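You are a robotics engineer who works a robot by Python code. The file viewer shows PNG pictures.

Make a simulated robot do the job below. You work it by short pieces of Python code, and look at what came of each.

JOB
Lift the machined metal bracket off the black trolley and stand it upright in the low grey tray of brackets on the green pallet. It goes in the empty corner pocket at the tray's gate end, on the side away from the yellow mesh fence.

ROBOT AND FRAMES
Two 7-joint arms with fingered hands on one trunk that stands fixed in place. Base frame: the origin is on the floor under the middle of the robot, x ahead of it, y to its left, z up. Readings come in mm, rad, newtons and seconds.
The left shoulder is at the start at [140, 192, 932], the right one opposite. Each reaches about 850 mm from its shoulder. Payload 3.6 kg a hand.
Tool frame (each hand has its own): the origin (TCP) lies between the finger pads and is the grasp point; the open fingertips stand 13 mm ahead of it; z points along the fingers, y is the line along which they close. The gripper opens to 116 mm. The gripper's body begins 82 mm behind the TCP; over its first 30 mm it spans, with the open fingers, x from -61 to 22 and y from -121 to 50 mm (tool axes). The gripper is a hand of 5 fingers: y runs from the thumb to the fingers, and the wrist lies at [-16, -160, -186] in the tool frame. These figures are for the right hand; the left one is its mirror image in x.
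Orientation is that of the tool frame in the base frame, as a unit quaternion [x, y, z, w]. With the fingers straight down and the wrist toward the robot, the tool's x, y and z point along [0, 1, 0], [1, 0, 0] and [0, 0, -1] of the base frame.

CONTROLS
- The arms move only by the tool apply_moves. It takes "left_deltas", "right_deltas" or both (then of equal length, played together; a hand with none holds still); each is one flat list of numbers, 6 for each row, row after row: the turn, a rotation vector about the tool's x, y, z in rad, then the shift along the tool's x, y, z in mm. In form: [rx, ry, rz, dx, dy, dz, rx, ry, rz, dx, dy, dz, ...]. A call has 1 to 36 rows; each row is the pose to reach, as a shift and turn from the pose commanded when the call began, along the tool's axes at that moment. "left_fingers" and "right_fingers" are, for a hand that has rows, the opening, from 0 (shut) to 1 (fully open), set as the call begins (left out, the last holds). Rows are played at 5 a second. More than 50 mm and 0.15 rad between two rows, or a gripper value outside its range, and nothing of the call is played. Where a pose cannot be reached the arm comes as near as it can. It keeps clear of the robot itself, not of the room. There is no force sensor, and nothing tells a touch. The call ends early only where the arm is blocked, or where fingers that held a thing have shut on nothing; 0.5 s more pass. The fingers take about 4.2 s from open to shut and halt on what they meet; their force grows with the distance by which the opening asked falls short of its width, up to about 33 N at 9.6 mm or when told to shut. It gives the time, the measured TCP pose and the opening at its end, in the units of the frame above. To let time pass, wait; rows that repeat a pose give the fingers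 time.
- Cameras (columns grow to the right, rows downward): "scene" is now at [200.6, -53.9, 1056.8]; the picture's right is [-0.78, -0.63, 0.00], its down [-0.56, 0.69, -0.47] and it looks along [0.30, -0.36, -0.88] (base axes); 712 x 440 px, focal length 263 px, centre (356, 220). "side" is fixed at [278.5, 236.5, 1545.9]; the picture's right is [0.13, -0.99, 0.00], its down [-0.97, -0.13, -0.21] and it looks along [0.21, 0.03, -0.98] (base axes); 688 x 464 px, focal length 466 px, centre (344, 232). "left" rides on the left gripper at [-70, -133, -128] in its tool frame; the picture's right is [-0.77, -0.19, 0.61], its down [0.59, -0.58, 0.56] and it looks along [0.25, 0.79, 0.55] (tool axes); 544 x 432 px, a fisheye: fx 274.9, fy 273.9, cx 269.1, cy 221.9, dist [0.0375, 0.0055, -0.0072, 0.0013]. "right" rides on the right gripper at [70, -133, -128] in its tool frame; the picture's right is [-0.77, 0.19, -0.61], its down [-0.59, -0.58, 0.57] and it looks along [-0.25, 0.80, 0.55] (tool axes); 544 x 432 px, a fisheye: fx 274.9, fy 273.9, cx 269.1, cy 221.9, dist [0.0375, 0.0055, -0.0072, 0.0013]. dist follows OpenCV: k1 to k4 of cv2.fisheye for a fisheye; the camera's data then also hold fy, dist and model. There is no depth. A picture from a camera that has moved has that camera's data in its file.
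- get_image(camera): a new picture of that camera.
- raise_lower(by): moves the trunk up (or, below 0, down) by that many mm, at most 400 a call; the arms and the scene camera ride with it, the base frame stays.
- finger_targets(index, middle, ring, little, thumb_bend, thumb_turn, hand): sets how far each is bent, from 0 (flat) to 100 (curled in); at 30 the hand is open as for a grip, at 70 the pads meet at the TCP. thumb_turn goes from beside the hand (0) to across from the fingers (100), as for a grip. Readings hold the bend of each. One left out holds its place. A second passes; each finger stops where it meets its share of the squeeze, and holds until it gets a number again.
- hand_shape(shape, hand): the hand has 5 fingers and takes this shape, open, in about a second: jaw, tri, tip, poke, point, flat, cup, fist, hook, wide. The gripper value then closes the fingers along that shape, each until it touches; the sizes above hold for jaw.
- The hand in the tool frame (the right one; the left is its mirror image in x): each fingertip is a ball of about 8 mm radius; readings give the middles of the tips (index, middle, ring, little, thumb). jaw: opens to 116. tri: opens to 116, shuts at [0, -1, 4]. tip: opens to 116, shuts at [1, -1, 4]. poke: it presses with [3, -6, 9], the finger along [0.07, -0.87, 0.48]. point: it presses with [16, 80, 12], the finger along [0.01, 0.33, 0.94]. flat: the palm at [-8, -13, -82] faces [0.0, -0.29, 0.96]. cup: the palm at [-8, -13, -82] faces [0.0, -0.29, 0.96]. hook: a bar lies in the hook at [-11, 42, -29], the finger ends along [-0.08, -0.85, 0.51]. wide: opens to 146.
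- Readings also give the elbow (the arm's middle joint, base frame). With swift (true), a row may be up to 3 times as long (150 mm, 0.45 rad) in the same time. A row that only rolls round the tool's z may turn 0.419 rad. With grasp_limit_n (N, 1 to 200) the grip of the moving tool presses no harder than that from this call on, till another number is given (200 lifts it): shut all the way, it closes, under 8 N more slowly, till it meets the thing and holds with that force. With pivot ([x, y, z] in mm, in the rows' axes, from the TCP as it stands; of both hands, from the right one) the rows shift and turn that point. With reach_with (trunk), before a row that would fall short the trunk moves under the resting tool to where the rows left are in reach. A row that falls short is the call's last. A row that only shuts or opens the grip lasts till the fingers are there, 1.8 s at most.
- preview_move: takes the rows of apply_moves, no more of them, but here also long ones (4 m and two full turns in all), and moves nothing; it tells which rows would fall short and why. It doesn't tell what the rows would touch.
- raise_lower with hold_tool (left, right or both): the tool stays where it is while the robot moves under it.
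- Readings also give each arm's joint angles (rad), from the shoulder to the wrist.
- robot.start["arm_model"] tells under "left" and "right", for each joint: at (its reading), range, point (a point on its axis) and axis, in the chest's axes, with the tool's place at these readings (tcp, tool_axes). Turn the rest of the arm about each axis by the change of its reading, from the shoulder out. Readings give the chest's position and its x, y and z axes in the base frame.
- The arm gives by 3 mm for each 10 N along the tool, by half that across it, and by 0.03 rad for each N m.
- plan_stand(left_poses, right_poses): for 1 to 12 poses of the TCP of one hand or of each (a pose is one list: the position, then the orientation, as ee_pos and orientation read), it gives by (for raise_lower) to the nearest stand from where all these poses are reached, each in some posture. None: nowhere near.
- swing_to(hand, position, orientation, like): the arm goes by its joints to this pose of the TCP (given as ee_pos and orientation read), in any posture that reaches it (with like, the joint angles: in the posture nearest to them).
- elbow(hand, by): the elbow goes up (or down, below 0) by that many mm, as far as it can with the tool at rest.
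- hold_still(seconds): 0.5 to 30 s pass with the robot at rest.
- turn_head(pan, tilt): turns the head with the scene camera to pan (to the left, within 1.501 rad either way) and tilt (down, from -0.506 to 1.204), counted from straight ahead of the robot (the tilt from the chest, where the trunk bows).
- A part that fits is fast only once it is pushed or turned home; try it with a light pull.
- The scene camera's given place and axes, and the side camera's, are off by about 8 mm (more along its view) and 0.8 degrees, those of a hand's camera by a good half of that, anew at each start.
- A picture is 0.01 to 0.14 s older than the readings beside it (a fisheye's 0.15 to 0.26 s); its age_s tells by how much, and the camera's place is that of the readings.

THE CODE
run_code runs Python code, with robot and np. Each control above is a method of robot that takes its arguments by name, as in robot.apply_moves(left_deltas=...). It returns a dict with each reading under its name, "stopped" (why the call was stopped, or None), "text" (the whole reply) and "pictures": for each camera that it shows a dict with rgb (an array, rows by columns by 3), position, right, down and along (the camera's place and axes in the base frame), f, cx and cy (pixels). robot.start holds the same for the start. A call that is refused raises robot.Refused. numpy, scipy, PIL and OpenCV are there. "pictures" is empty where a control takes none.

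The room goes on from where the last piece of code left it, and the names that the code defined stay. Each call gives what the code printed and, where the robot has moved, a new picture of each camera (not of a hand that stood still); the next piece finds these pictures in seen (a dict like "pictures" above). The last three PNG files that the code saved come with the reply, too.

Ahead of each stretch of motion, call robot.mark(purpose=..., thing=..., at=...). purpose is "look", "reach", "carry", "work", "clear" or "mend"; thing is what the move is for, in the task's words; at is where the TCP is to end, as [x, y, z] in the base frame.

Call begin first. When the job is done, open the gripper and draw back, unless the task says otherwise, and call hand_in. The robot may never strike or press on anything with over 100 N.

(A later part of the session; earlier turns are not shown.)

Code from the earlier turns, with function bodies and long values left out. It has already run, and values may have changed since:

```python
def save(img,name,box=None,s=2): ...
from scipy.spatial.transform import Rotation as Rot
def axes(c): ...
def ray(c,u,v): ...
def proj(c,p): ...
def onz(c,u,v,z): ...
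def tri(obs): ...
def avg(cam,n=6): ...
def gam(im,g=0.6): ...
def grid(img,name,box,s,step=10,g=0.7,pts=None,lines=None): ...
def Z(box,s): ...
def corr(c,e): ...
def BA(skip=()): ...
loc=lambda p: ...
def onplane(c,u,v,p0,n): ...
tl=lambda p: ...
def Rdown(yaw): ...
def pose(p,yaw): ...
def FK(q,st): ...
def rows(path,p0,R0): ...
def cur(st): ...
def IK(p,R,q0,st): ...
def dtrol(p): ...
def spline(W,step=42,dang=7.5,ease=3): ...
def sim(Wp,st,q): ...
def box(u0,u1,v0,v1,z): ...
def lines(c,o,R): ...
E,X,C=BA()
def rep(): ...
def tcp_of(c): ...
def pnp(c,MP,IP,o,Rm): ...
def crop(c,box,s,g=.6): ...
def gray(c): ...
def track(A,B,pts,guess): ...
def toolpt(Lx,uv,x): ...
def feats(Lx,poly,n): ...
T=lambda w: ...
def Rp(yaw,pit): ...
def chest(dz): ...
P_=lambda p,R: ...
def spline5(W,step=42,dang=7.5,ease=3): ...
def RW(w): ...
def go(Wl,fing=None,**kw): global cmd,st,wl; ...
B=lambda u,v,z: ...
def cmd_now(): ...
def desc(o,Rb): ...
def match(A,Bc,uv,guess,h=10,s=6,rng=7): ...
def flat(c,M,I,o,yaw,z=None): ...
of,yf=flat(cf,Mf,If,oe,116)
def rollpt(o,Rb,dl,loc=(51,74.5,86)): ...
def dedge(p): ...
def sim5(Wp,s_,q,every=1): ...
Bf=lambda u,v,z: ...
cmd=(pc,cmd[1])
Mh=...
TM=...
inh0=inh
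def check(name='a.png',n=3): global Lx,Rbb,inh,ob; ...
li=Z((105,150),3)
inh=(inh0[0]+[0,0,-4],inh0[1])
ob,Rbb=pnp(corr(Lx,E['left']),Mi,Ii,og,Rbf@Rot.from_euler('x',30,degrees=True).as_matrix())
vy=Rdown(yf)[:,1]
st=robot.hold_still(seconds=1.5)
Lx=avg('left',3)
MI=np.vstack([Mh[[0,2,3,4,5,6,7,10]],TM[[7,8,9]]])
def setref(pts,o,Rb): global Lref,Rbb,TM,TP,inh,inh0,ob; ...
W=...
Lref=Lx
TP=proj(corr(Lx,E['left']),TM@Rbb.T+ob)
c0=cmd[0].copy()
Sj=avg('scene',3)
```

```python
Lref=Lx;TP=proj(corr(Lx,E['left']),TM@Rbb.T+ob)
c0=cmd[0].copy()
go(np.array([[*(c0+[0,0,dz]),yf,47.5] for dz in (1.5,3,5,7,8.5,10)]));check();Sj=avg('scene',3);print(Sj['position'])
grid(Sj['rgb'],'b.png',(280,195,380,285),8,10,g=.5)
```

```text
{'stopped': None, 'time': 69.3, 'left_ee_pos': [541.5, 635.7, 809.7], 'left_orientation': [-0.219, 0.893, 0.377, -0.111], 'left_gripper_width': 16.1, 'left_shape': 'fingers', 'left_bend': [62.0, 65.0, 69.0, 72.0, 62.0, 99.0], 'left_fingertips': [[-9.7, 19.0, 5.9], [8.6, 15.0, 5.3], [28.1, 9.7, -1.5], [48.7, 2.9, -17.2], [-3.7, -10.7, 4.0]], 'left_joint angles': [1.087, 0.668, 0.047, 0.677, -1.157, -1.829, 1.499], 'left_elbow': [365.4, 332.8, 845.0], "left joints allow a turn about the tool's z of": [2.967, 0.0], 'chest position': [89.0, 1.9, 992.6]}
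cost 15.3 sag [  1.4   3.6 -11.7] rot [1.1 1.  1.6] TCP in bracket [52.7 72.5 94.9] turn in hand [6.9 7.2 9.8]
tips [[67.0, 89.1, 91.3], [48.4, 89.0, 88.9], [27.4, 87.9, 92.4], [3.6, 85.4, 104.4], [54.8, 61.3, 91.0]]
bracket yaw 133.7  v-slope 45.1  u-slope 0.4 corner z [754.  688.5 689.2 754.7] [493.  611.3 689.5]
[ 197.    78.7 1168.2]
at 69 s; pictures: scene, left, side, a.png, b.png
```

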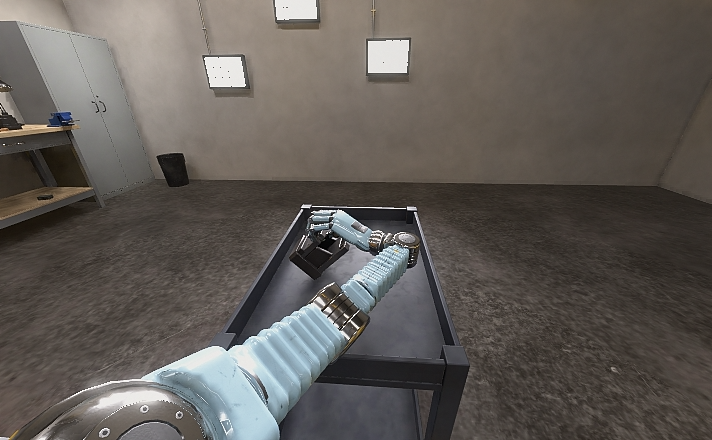

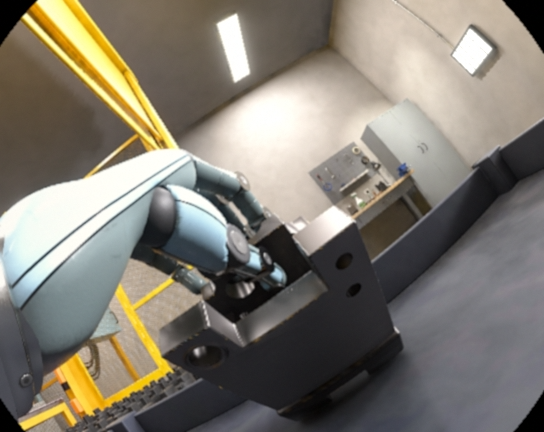

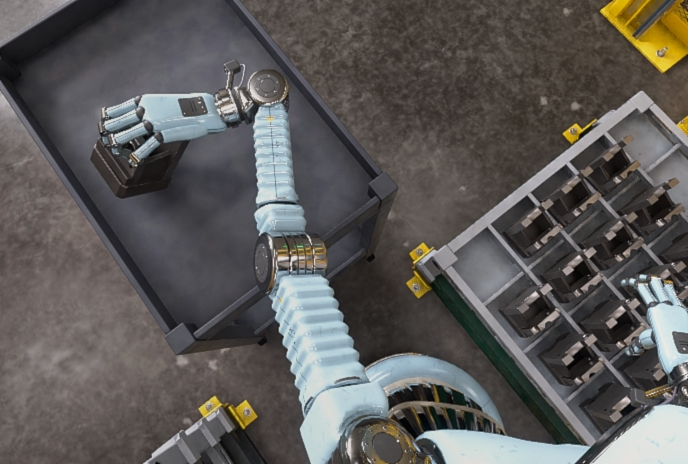

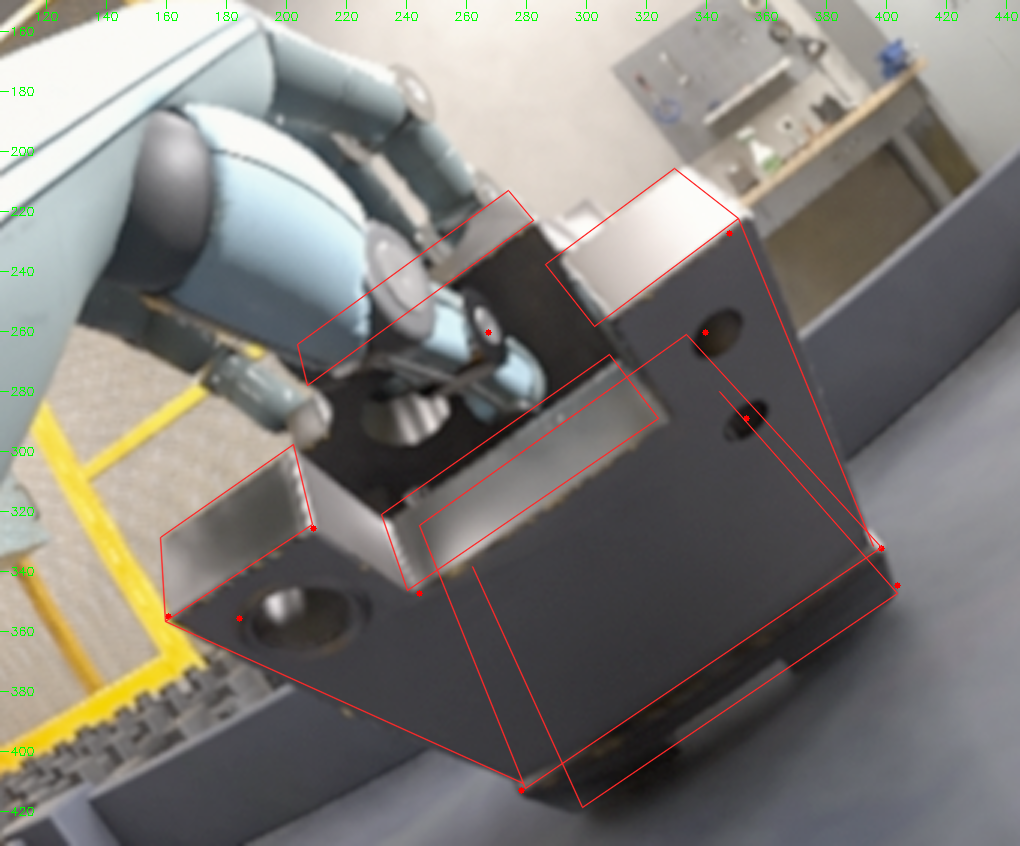

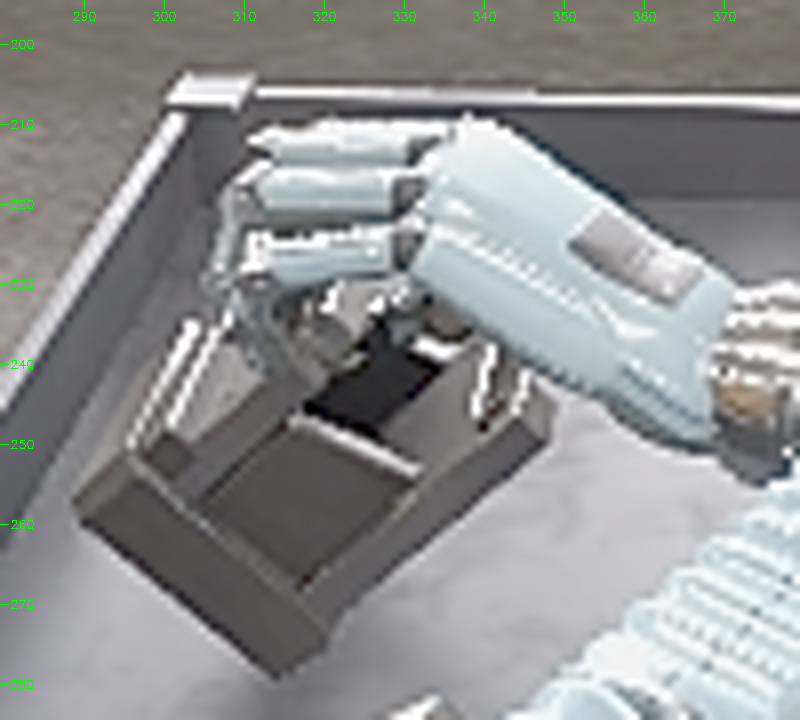

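```python
Lref=Lx;TP=proj(corr(Lx,E['left']),TM@Rbb.T+ob)
c0=cmd[0].copy()
robot.mark(purpose="mend",thing="machined metal bracket",at=(c0-[0,0,16]).round().tolist())
go(np.array([[*(c0-[0,0,dz]),yf,47.5] for dz in (7,13,16)]))
st=robot.finger_targets(index=90,middle=90,ring=50,little=50,thumb_bend=90,hand='left');rep()
st=robot.hold_still(seconds=1.0);rep()
check();Sj=avg('scene',3);print(Sj['position'])
grid(Sj['rgb'],'b.png',(280,195,380,285),8,10,g=.5)
```

```text
{'stopped': None, 'time': 70.3, 'left_ee_pos': [542.6, 633.3, 807.6], 'left_orientation': [-0.217, 0.891, 0.384, -0.109], 'left_gripper_width': 15.8, 'left_shape': 'fingers', 'left_bend': [61.0, 65.0, 69.0, 72.0, 62.0, 99.0], 'left_fingertips': [[-9.8, 19.8, 5.9], [9.6, 15.8, 5.3], [28.1, 9.7, -1.5], [50.2, 1.1, -18.6], [-5.5, -10.0, 2.6]], 'left_joint angles': [1.098, 0.661, 0.042, 0.639, -1.166, -1.82, 1.531], 'left_elbow': [367.4, 328.1, 845.6], "left joints allow a turn about the tool's z of": [2.967, 0.0], 'chest position': [87.6, 0.6, 992.4]}
{'stopped': None, 'time': 71.3, 'left_ee_pos': [543.8, 632.5, 809.5], 'left_orientation': [-0.225, 0.888, 0.388, -0.099], 'left_gripper_width': 15.7, 'left_shape': 'fingers', 'left_bend': [64.0, 67.0, 50.0, 56.0, 69.0, 99.0], 'left_fingertips': [[-8.9, 15.8, 4.8], [9.1, 13.2, 4.2], [28.8, 35.8, -0.6], [53.5, 28.0, -16.1], [-4.3, -14.4, 5.1]], 'left_joint angles': [1.11, 0.661, 0.042, 0.618, -1.171, -1.824, 1.564], 'left_elbow': [369.1, 324.4, 848.1], 'chest position': [87.9, 0.5, 992.3]}
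{'stopped': None, 'time': 72.3, 'left_ee_pos': [542.3, 633.6, 809.4], 'left_orientation': [-0.225, 0.887, 0.391, -0.099], 'left_gripper_width': 15.8, 'left_shape': 'fingers', 'left_bend': [64.0, 67.0, 50.0, 55.0, 69.0, 99.0], 'left_fingertips': [[-8.9, 15.8, 4.8], [9.1, 13.2, 4.2], [28.9, 37.4, -1.0], [53.9, 30.3, -15.8], [-4.3, -14.4, 5.1]], 'left_joint angles': [1.108, 0.661, 0.04, 0.616, -1.173, -1.822, 1.566], 'left_elbow': [370.7, 325.5, 849.4], 'chest position': [87.7, 0.6, 992.3]}
cost 9.0 sag [1.7 1.8 4.2] rot [-0.1 -0.2  0.1] TCP in bracket [51.9 75.  93.7] turn in hand [ 8.2 10.2  9.7]
tips [[64.6, 88.6, 91.3], [46.7, 89.7, 88.0], [31.6, 117.5, 89.6], [3.1, 115.8, 98.6], [54.2, 59.9, 89.2]]
bracket yaw 135.9  v-slope 47.3  u-slope 0.4 corner z [755.9 688.  688.8 756.7] [493.5 609.7 689.1]
[ 195.5   76.2 1168.8]
at 72 s; pictures: scene, side, a.png, b.png
```

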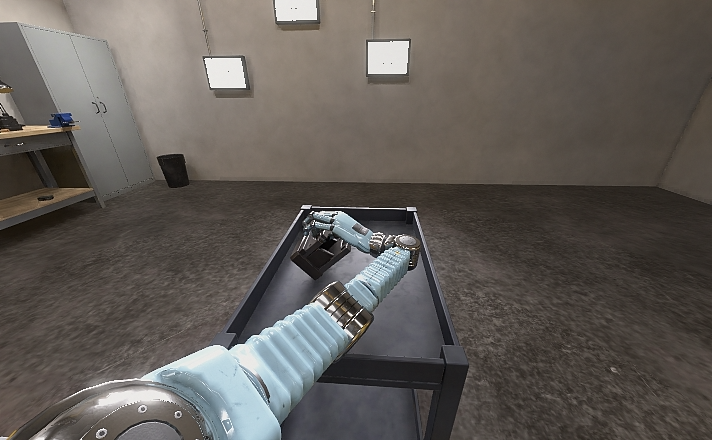

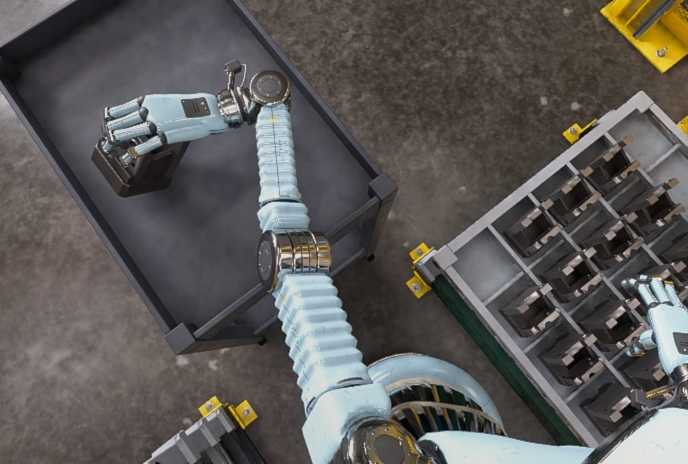

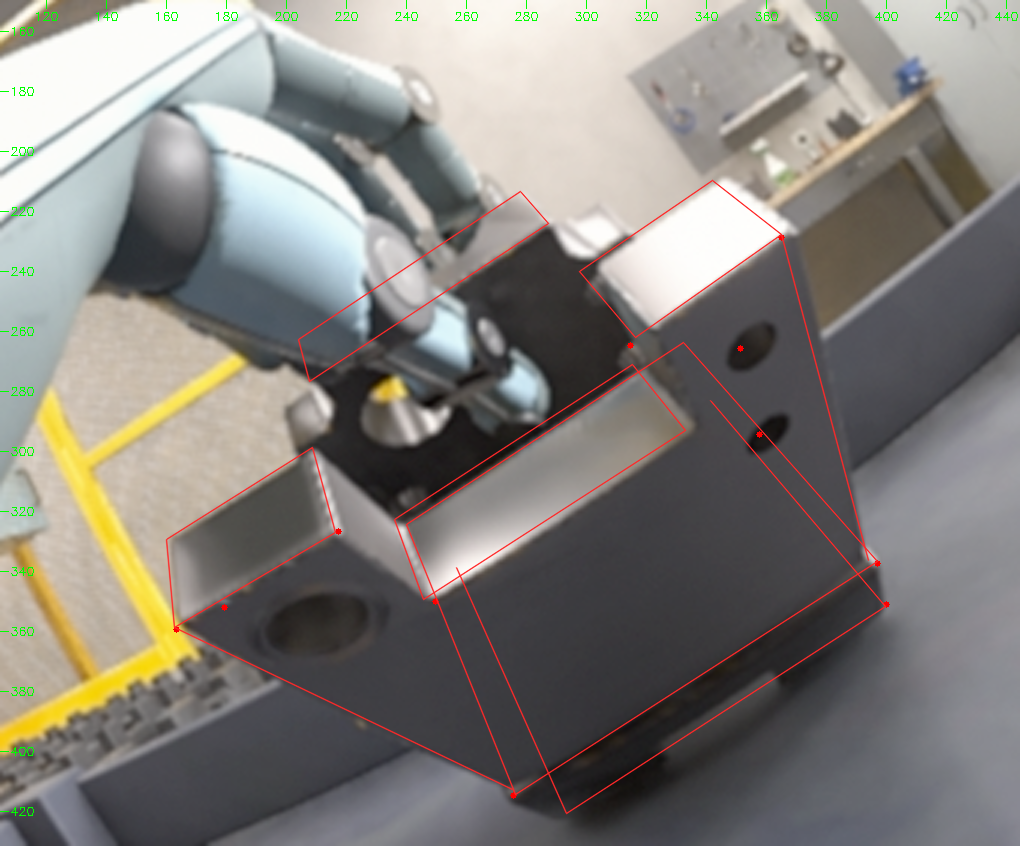

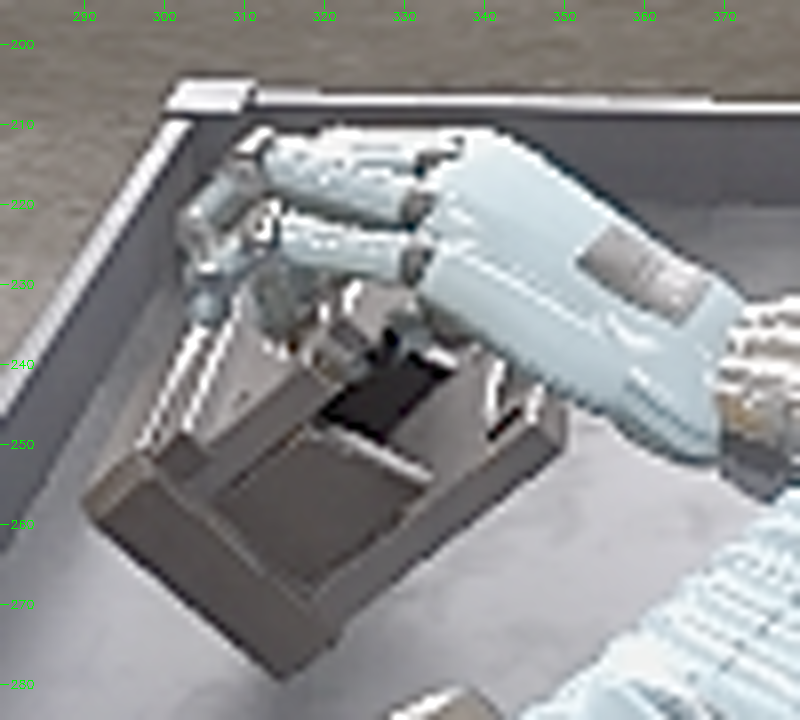

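```python
Lref=Lx;TP=proj(corr(Lx,E['left']),TM@Rbb.T+ob);inh0=inh
def depth(): return ((np.array(st['left_fingertips'])[[0,1,4]]-inh[0])@inh[1])[:,2].mean()
d0=depth();c0=cmd[0].copy()
robot.mark(purpose="carry",thing="machined metal bracket",at=(c0+[0,0,25]).round().tolist())
go(np.array([[*(c0+[0,0,dz]),yf,47.5+dz*.15] for dz in (3,6,9,12,14.5,16)]));check();print(depth()-d0)
if depth()-d0<2.5:
    go(np.array([[*(c0+[0,0,dz]),yf,50] for dz in (17.5,19.5,21.5,23.5,25)]));check();print(depth()-d0)
Sj=avg('scene',3);print(Sj['position'])
grid(Sj['rgb'],'b.png',(280,195,380,285),8,10,g=.5)
```

```text
{'stopped': None, 'time': 73.9, 'left_ee_pos': [540.2, 636.2, 815.0], 'left_orientation': [-0.221, 0.881, 0.406, -0.105], 'left_gripper_width': 16.3, 'left_shape': 'fingers', 'left_bend': [67.0, 70.0, 50.0, 53.0, 61.0, 99.0], 'left_fingertips': [[-10.3, 12.0, 4.7], [9.1, 9.7, 3.2], [28.9, 37.4, -1.0], [55.4, 33.1, -15.1], [-4.3, -17.3, 5.9]], 'left_joint angles': [1.087, 0.67, 0.024, 0.648, -1.187, -1.831, 1.543], 'left_elbow': [365.0, 330.3, 844.2], "left joints allow a turn about the tool's z of": [2.967, 0.0], 'chest position': [88.5, 1.6, 993.1]}
cost 8.0 sag [ 0.4  4.5 -5.6] rot [ 0.3 -0.   0.4] TCP in bracket [52.4 77.8 97.4] turn in hand [-3.8 -0.1  0.3]
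tips [[65.7, 87.4, 95.9], [46.4, 89.4, 93.3], [32.3, 120.5, 96.1], [3.1, 121.5, 104.3], [54.2, 60.2, 90.9]]
bracket yaw 136.4  v-slope 45.5  u-slope 0.9 corner z [754.8 688.8 690.4 756.4] [494.7 610.8 689.8]
3.8721205843086324
[ 196.6   78.1 1168.4]
at 74 s; pictures: scene, left, side, a.png, b.png
```

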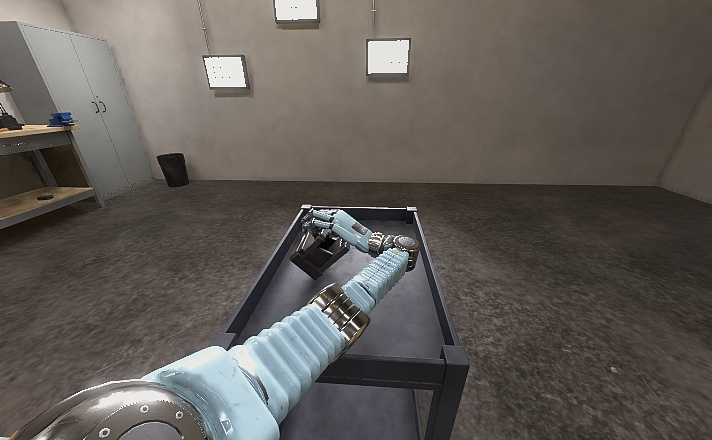

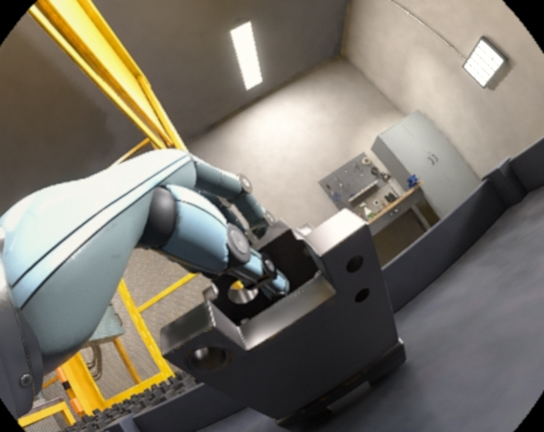

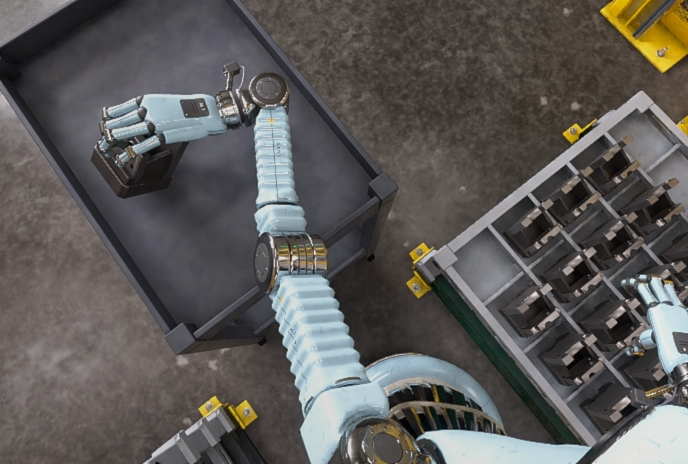

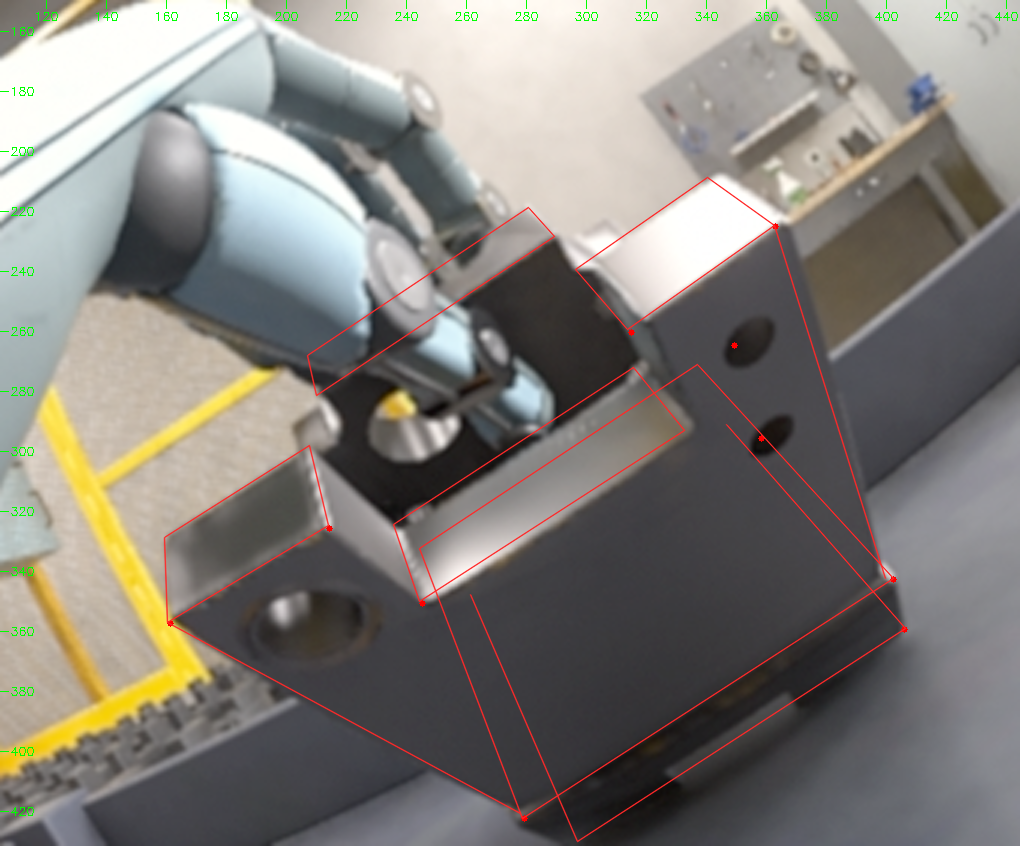

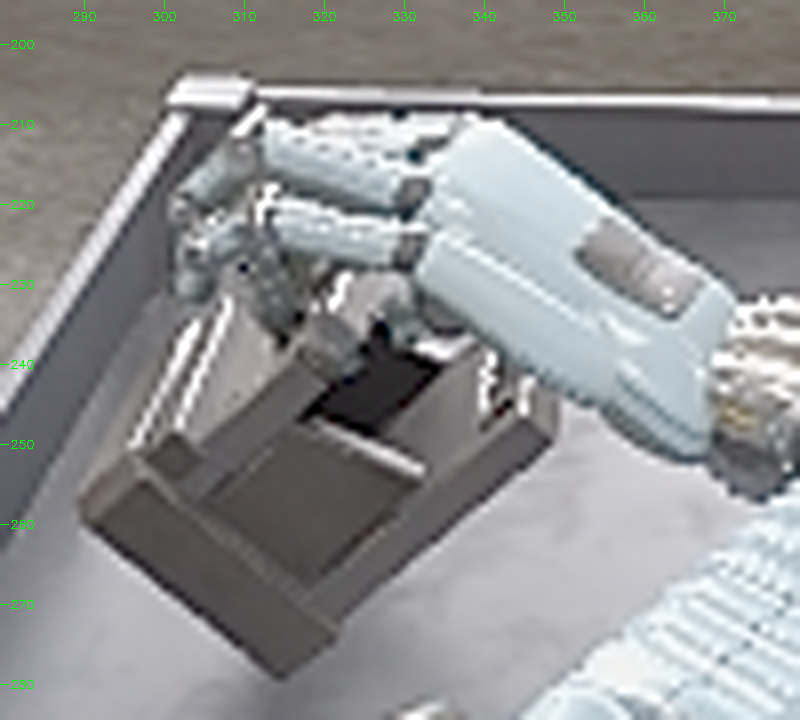

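```python
Lref=Lx;TP=proj(corr(Lx,E['left']),TM@Rbb.T+ob)
c0=cmd[0].copy()
Rby=Rot.from_euler('z',136.2-90,degrees=True).as_matrix()
og=ob+Rbb@np.array([0,-1.5,0])+Rby[:,1]*1.5;og[2]=688.3
tgt=rollpt(og,Rby,43,(48.5,71,79))-[2,1.5,13];print(c0,tgt)
robot.mark(purpose="mend",thing="machined metal bracket",at=tgt.round().tolist())
go(np.array([[*(c0-[0,0,dz]),yf,50-dz*.1] for dz in (7,14,18)]))
st=robot.finger_targets(index=56,middle=57,hand='left');rep()
c0=cmd[0].copy()
go(np.array([[*(c0+(tgt-c0)*t),yf+2*t,48.2-2*t] for t in (.15,.35,.6,.8,.95,1)]))
inh=(inh[0]+inh[1][:,2]*16,inh[1]);check();Sj=avg('scene',3);print(Sj['position'])
grid(Sj['rgb'],'b.png',(280,195,380,285),8,10,g=.5)
```

```text
[540.4 631.7 819.9] [527.7 643.  782.5]
{'stopped': None, 'time': 75.2, 'left_ee_pos': [543.2, 631.3, 811.1], 'left_orientation': [-0.226, 0.883, 0.4, -0.098], 'left_gripper_width': 16.6, 'left_shape': 'fingers', 'left_bend': [68.0, 70.0, 50.0, 51.0, 70.0, 100.0], 'left_fingertips': [[-9.9, 12.0, 2.4], [10.1, 7.3, 2.0], [28.9, 37.4, -1.0], [56.2, 35.5, -13.9], [-2.1, -18.7, 5.8]], 'left_joint angles': [1.115, 0.661, 0.031, 0.595, -1.185, -1.826, 1.583], 'left_elbow': [373.1, 327.3, 849.3], "left joints allow a turn about the tool's z of": [2.967, 0.0], 'chest position': [87.7, -0.8, 993.4]}
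{'stopped': None, 'time': 76.1, 'left_ee_pos': [541.4, 630.8, 802.1], 'left_orientation': [-0.224, 0.886, 0.394, -0.102], 'left_gripper_width': 33.9, 'left_shape': 'fingers', 'left_bend': [56.0, 57.0, 50.0, 51.0, 70.0, 100.0], 'left_fingertips': [[-9.6, 27.9, 4.2], [11.7, 27.9, 1.9], [28.9, 37.4, -1.0], [56.2, 35.5, -13.9], [-1.1, -20.9, 6.0]], 'left_joint angles': [1.11, 0.654, 0.035, 0.593, -1.175, -1.826, 1.585], 'left_elbow': [370.8, 322.7, 847.5], 'chest position': [88.7, 0.7, 992.0]}
{'stopped': None, 'time': 77.8, 'left_ee_pos': [529.8, 641.3, 783.0], 'left_orientation': [-0.242, 0.887, 0.379, -0.107], 'left_gripper_width': 33.3, 'left_shape': 'fingers', 'left_bend': [57.0, 57.0, 50.0, 51.0, 70.0, 100.0], 'left_fingertips': [[-10.4, 26.7, 4.5], [11.7, 27.9, 1.9], [28.9, 37.4, -1.0], [56.2, 35.5, -13.9], [-2.2, -20.0, 6.4]], 'left_joint angles': [1.127, 0.658, 0.061, 0.497, -1.154, -1.806, 1.656], 'left_elbow': [373.3, 322.1, 855.7], "left joints allow a turn about the tool's z of": [2.967, 0.0], 'chest position': [88.7, 0.5, 992.1]}
cost 23.1 sag [ 1.8 -1.7 -0.1] rot [-0.3 -0.1  0.2] TCP in bracket [43.2 75.4 51.6] turn in hand [10.5 -3.6 -3.4]
tips [[57.8, 99.5, 44.6], [35.9, 103.6, 43.0], [20.0, 115.3, 41.3], [-9.0, 118.9, 49.3], [43.5, 54.5, 49.0]]
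bracket yaw 131.8  v-slope 56.7  u-slope -0.4 corner z [767.5 690.1 689.4 766.7] [496.  612.9 691.4]
[ 195.7   75.8 1168.8]
at 78 s; pictures: scene, left, side, a.png, b.png
```

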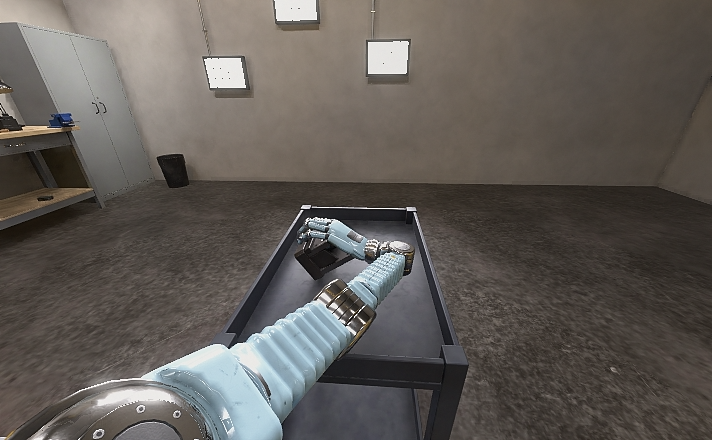

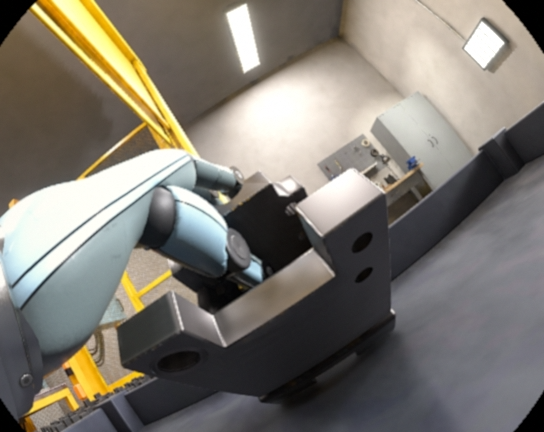

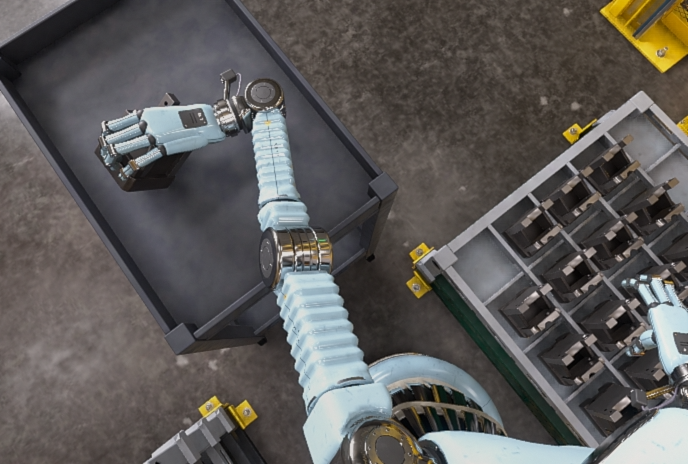

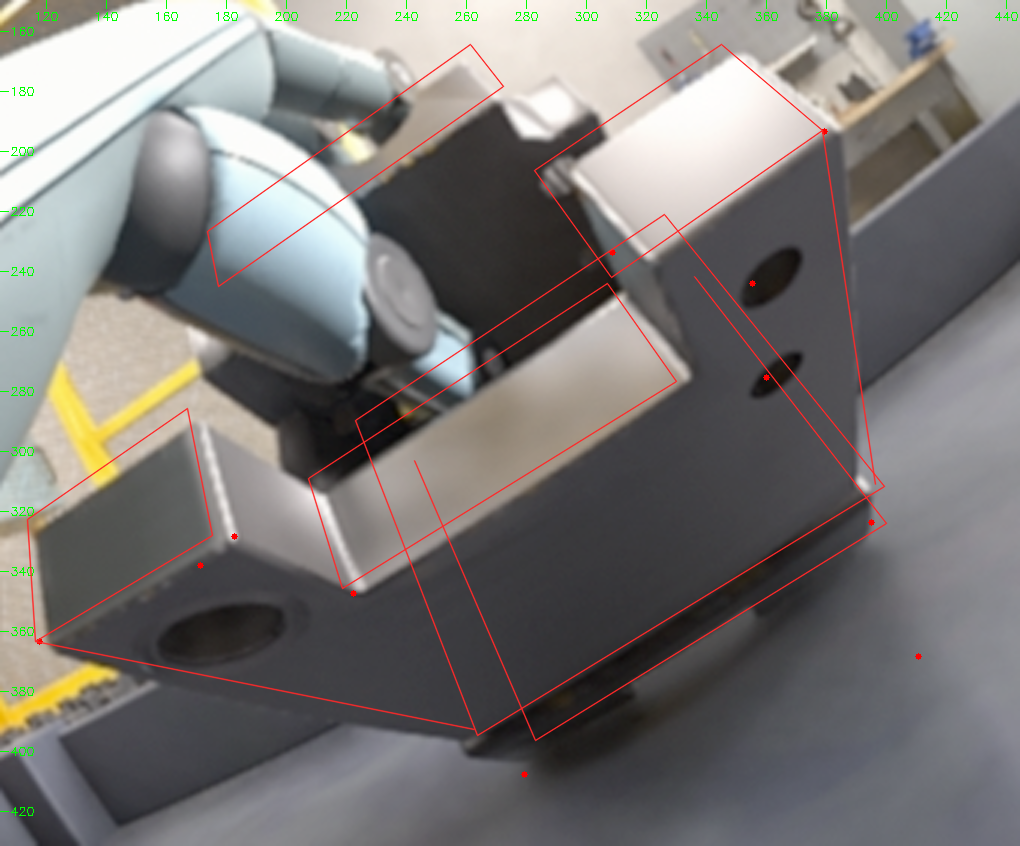

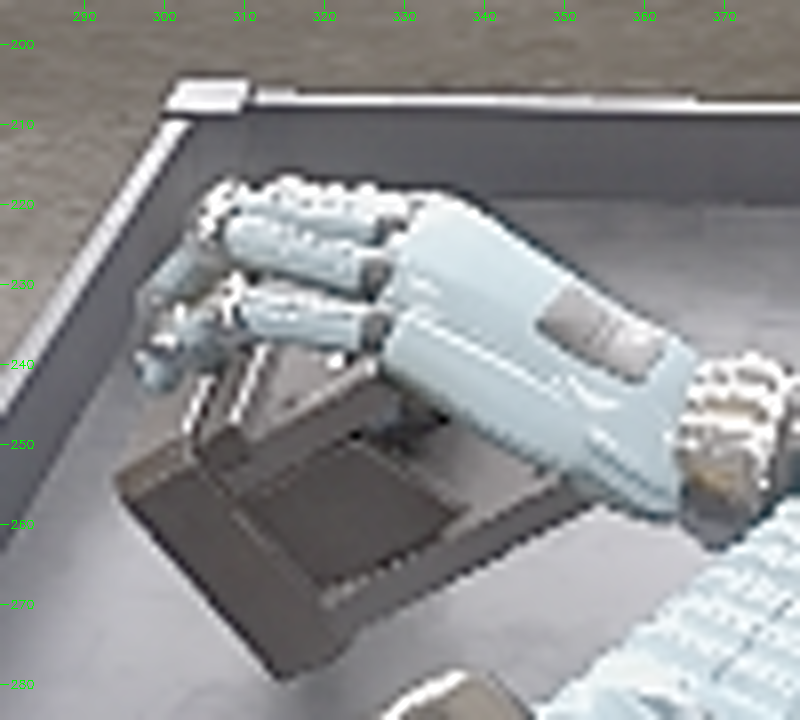

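```python
setref([(841,129),(652,260),(233,540),(45,646),(870,491),(462,746),(873,530),(359,595),(771,277),(777,375),(221,633)],ob,Rbb)
p,R=tcp_of(Lx);tb=lambda t:(np.array(t)-inh[0])@inh[1]
for x in (-15,-13):
    m=toolpt(Lx,li(402,292),x);m[0]=-1;print('mcp',m,tb(m))
m=toolpt(Lx,li(490,368),-12);m[0]=-2;print('ip',m,tb(m))
print('base',tb([-3,-43,-85]),'palm',tb([8,-13,-82]),tb([45,-7,-82]),tb([20,25,-68]))
print('plate B top corners in tool',(np.array([(4,82,118.5),(4,66,118.5),(50,82,118.5),(75,82,118.5)])@inh[1].T+inh[0]))
print('ears in tool',(np.array([(0,0,146),(0,17,146),(29,17,146),(76,17,146),(100,0,146)])@inh[1].T+inh[0]))
print(np.degrees(Rot.from_matrix(np.diag([-1,1,-1])@inh[1]).as_rotvec()))
J=FK(st['left_joint angles'],st)[2];print(J[3],J[5])
Dj=avg('side',4);grid(Dj['rgb'],'c.png',(80,60,300,210),5,20,g=.5)
```

```text
rms 1.32
bracket yaw 135.5  v-slope 57.2  u-slope -0.3 corner z [767.5 689.8 689.3 767.1] [495.1 608.2 691.1]
TCP [47.3 76.  51.1] [[63.1, 99.5, 44.7], [41.5, 104.4, 42.0], [26.1, 116.6, 39.4], [-3.1, 121.2, 46.0], [47.0, 55.0, 48.7]]
mcp [ -1.  -29.2 -46.3] [ 33.9  56.7 100.6]
mcp [ -1.  -25.3 -43.5] [35.2 60.  97.3]
ip [ -2.  -26.4 -16.5] [41.2 53.4 71.7]
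base [ 25.8  50.8 140.4] palm [ 21.3  80.8 130.2] [-13.3  91.9 120.9] [ 19.3 116.6 107.8]
plate B top corners in tool [[ 27.4 -13.1 -74.4]
 [ 25.1 -28.6 -71.2]
 [-16.9  -4.7 -65.4]
 [-41.   -0.2 -60.6]]
ears in tool [[ 13.4 -97.8 -85.3]
 [ 15.8 -81.4 -88.7]
 [-12.1 -76.1 -83. ]
 [-57.4 -67.5 -73.9]
 [-83.  -79.7 -65.8]]
[10.6 12.2  9.5]
[373.9 325.2 851.9] [640.7 422.3 795.5]
at 78 s; pictures: c.png
```

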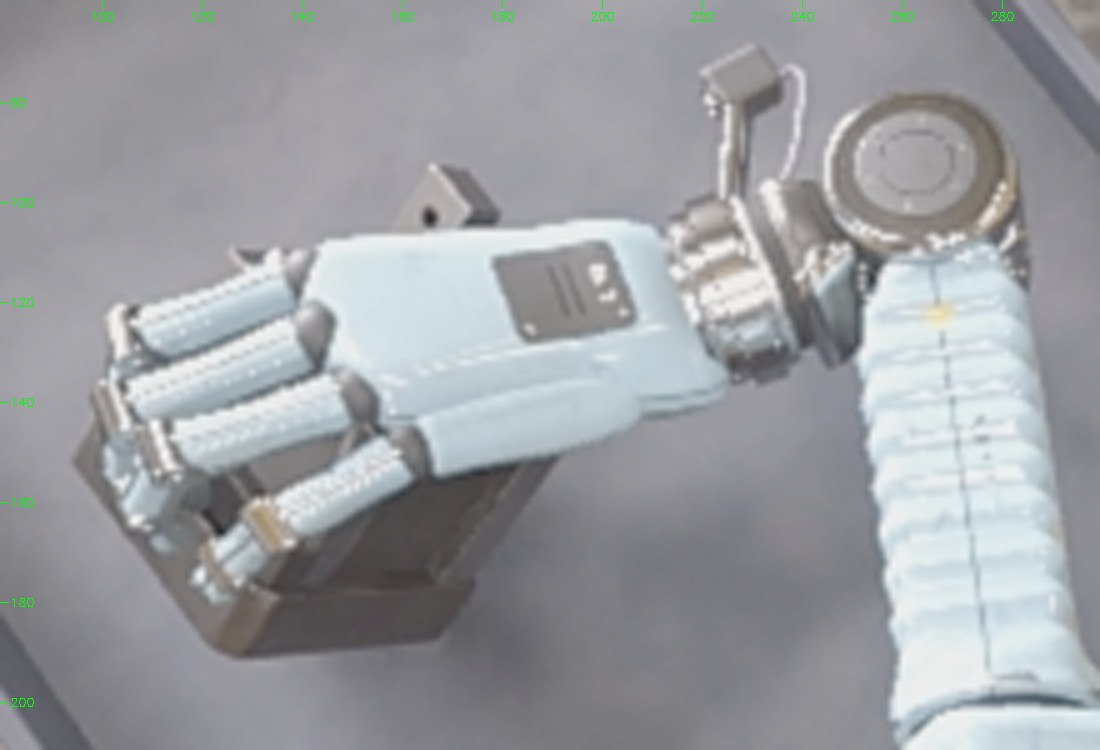

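```python
robot.mark(purpose="mend",thing="machined metal bracket",at=cmd[0].round().tolist())
st=robot.finger_targets(index=90,middle=90,ring=90,thumb_bend=90,hand='left');rep()
st=robot.hold_still(seconds=0.8);rep()
check();Sj=avg('scene',3);print(Sj['position'])
grid(Sj['rgb'],'b.png',(280,195,380,285),8,10,g=.5)
```

```text
{'stopped': None, 'time': 79.0, 'left_ee_pos': [529.1, 642.4, 782.9], 'left_orientation': [-0.237, 0.884, 0.386, -0.112], 'left_gripper_width': 25.1, 'left_shape': 'fingers', 'left_bend': [57.0, 61.0, 65.0, 51.0, 70.0, 100.0], 'left_fingertips': [[-11.0, 26.2, 4.5], [11.0, 21.9, 2.1], [30.8, 17.7, -3.3], [56.2, 35.5, -13.9], [-3.9, -14.5, 5.3]], 'left_joint angles': [1.122, 0.658, 0.054, 0.489, -1.161, -1.805, 1.656], 'left_elbow': [374.8, 326.1, 852.9], 'chest position': [88.4, 0.9, 992.1]}
{'stopped': None, 'time': 79.8, 'left_ee_pos': [529.6, 642.0, 782.8], 'left_orientation': [-0.238, 0.886, 0.382, -0.11], 'left_gripper_width': 25.1, 'left_shape': 'fingers', 'left_bend': [57.0, 61.0, 65.0, 51.0, 70.0, 99.0], 'left_fingertips': [[-11.0, 26.2, 4.5], [11.0, 21.9, 2.1], [30.8, 17.7, -3.3], [56.2, 35.5, -13.9], [-3.9, -14.5, 5.3]], 'left_joint angles': [1.122, 0.66, 0.058, 0.494, -1.155, -1.805, 1.653], 'left_elbow': [372.7, 322.8, 851.4], 'chest position': [88.4, 0.6, 992.2]}
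cost 11.8 sag [ 0.9 -1.  -0.1] rot [-0.9  0.3  0.7] TCP in bracket [46.9 75.8 51.3] turn in hand [-4.5  0.3  0.7]
tips [[63.5, 99.0, 47.1], [41.0, 98.9, 45.0], [20.1, 98.9, 46.3], [-2.9, 122.0, 49.5], [48.9, 60.3, 48.3]]
bracket yaw 136.3  v-slope 53.5  u-slope -0.2 corner z [764.2 689.8 689.5 763.8] [498.9 605.  691. ]
[ 195.3   76.  1168.9]
at 80 s; pictures: scene, left, side, a.png, b.png
```

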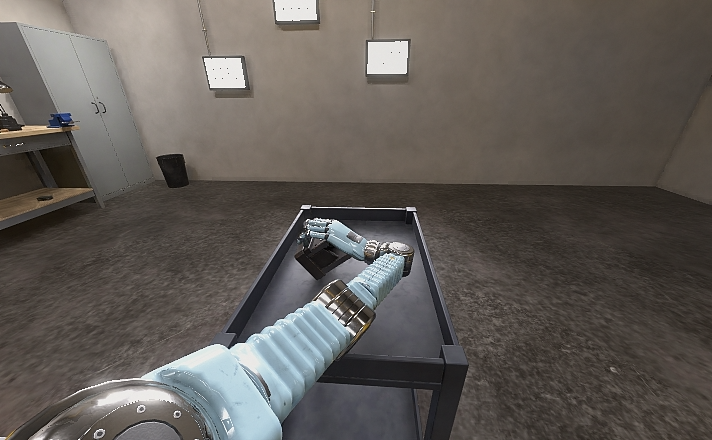

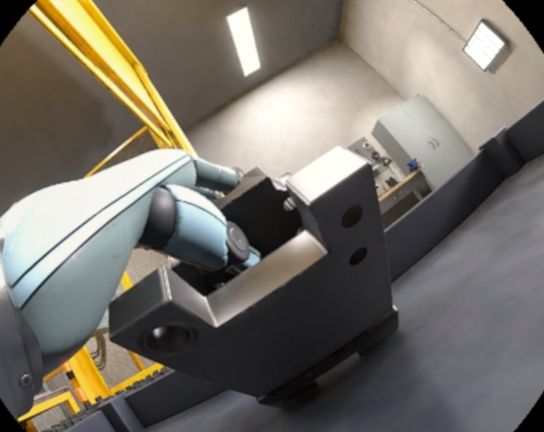

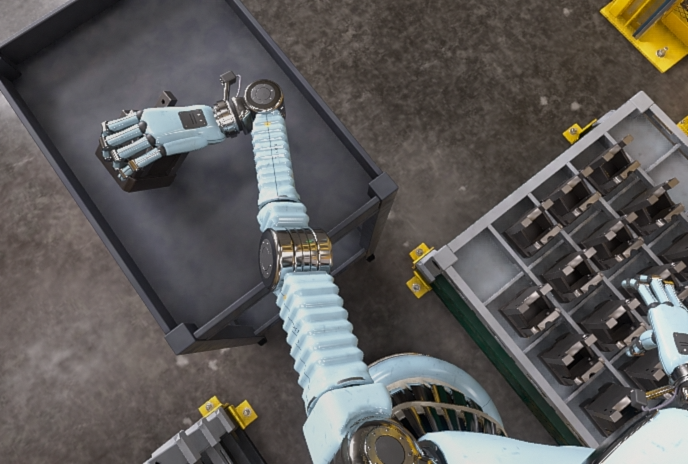

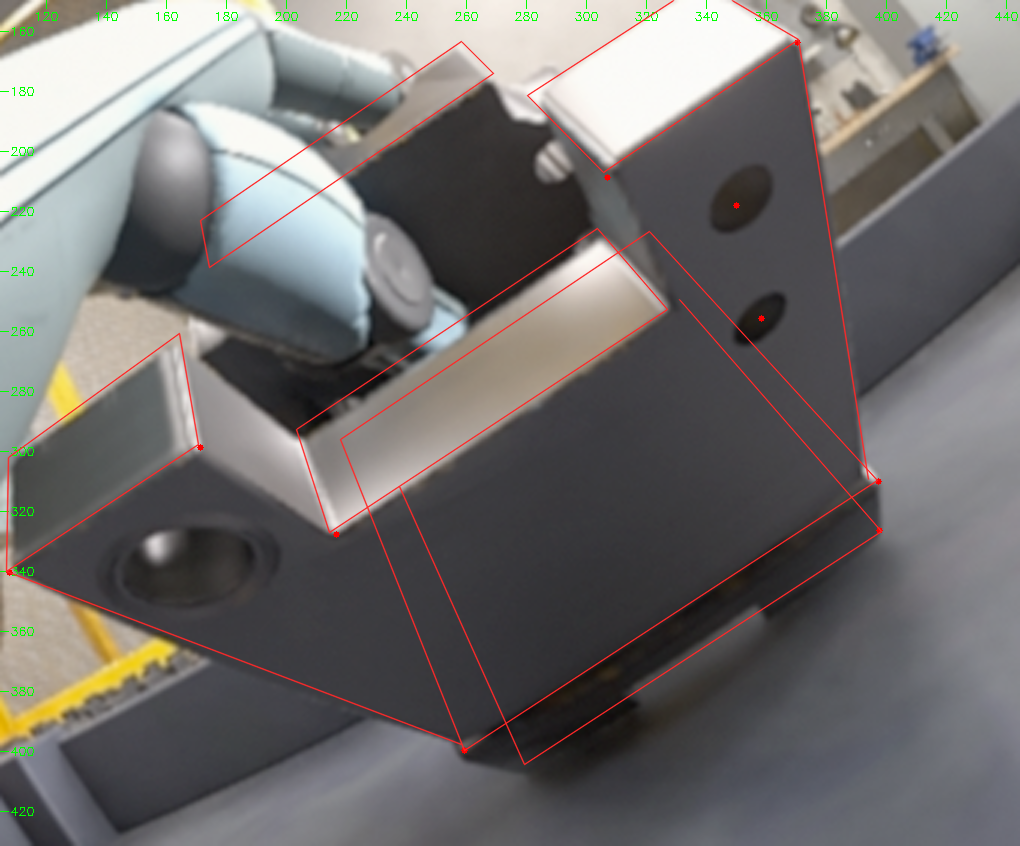

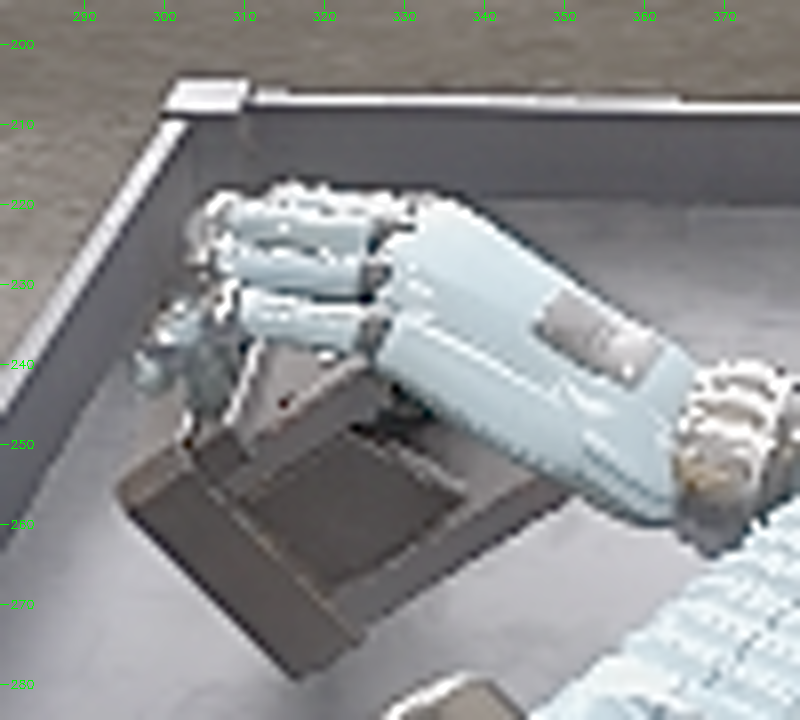

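```python
import inspect
print(wl, cmd)
print(st['text'][:1500] if isinstance(st,dict) else st)
from PIL import Image
for c in ('left','side','scene'):
    p=robot.get_image(camera=c)['pictures'][c]
    Image.fromarray(p['rgb']).resize((p['rgb'].shape[1]*2,p['rgb'].shape[0]*2),Image.BICUBIC).save(c+'.png')
```

```text
[527.7 643.  782.5 120.7  46.2] (array([527.7, 643. , 782.5]), array([[-0.9, -0.4, -0.4],
       [-0.5,  0.6,  0.6],
       [ 0. ,  0.7, -0.7]]))
time: 79.8
left_ee_pos: [529.6, 642.0, 782.8]
left_orientation: [-0.238, 0.886, 0.382, -0.11]
left_gripper_width: 25.1
left_shape: fingers
left_bend: [57.0, 61.0, 65.0, 51.0, 70.0, 99.0]
left_fingertips: [[-11.0, 26.2, 4.5], [11.0, 21.9, 2.1], [30.8, 17.7, -3.3], [56.2, 35.5, -13.9], [-3.9, -14.5, 5.3]]
left_joint angles: [1.122, 0.66, 0.058, 0.494, -1.155, -1.805, 1.653]
left_elbow: [372.7, 322.8, 851.4]
right_ee_pos: [372.5, -325.1, 602.4]
right_orientation: [0.708, 0.706, -0.004, -0.003]
right_gripper_width: 116.0
right_shape: jaw
right_bend: [30.0, 30.0, 30.0, 30.0, 30.0, 98.0]
right_fingertips: [[9.2, 65.5, 4.5], [-10.1, 66.1, 5.1], [-27.4, 65.8, -0.2], [-42.9, 65.7, -19.9], [-0.2, -67.8, 4.3]]
right_joint angles: [-0.489, 0.7, 0.208, 2.386, 0.443, -0.756, 0.361]
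right_elbow: [-68.4, -390.3, 816.3]
trunk travel left (down, up): [-184.0, 578.0]
chest position: [88.4, 0.6, 992.2]
chest axes: [[0.9564, -0.0008, -0.2922], [0.0008, 1.0, -0.0001], [0.2922, -0.0001, 0.9564]]
head pan, tilt: [0.848, 0.452]
at 80 s; pictures: left.png, side.png, scene.png
```

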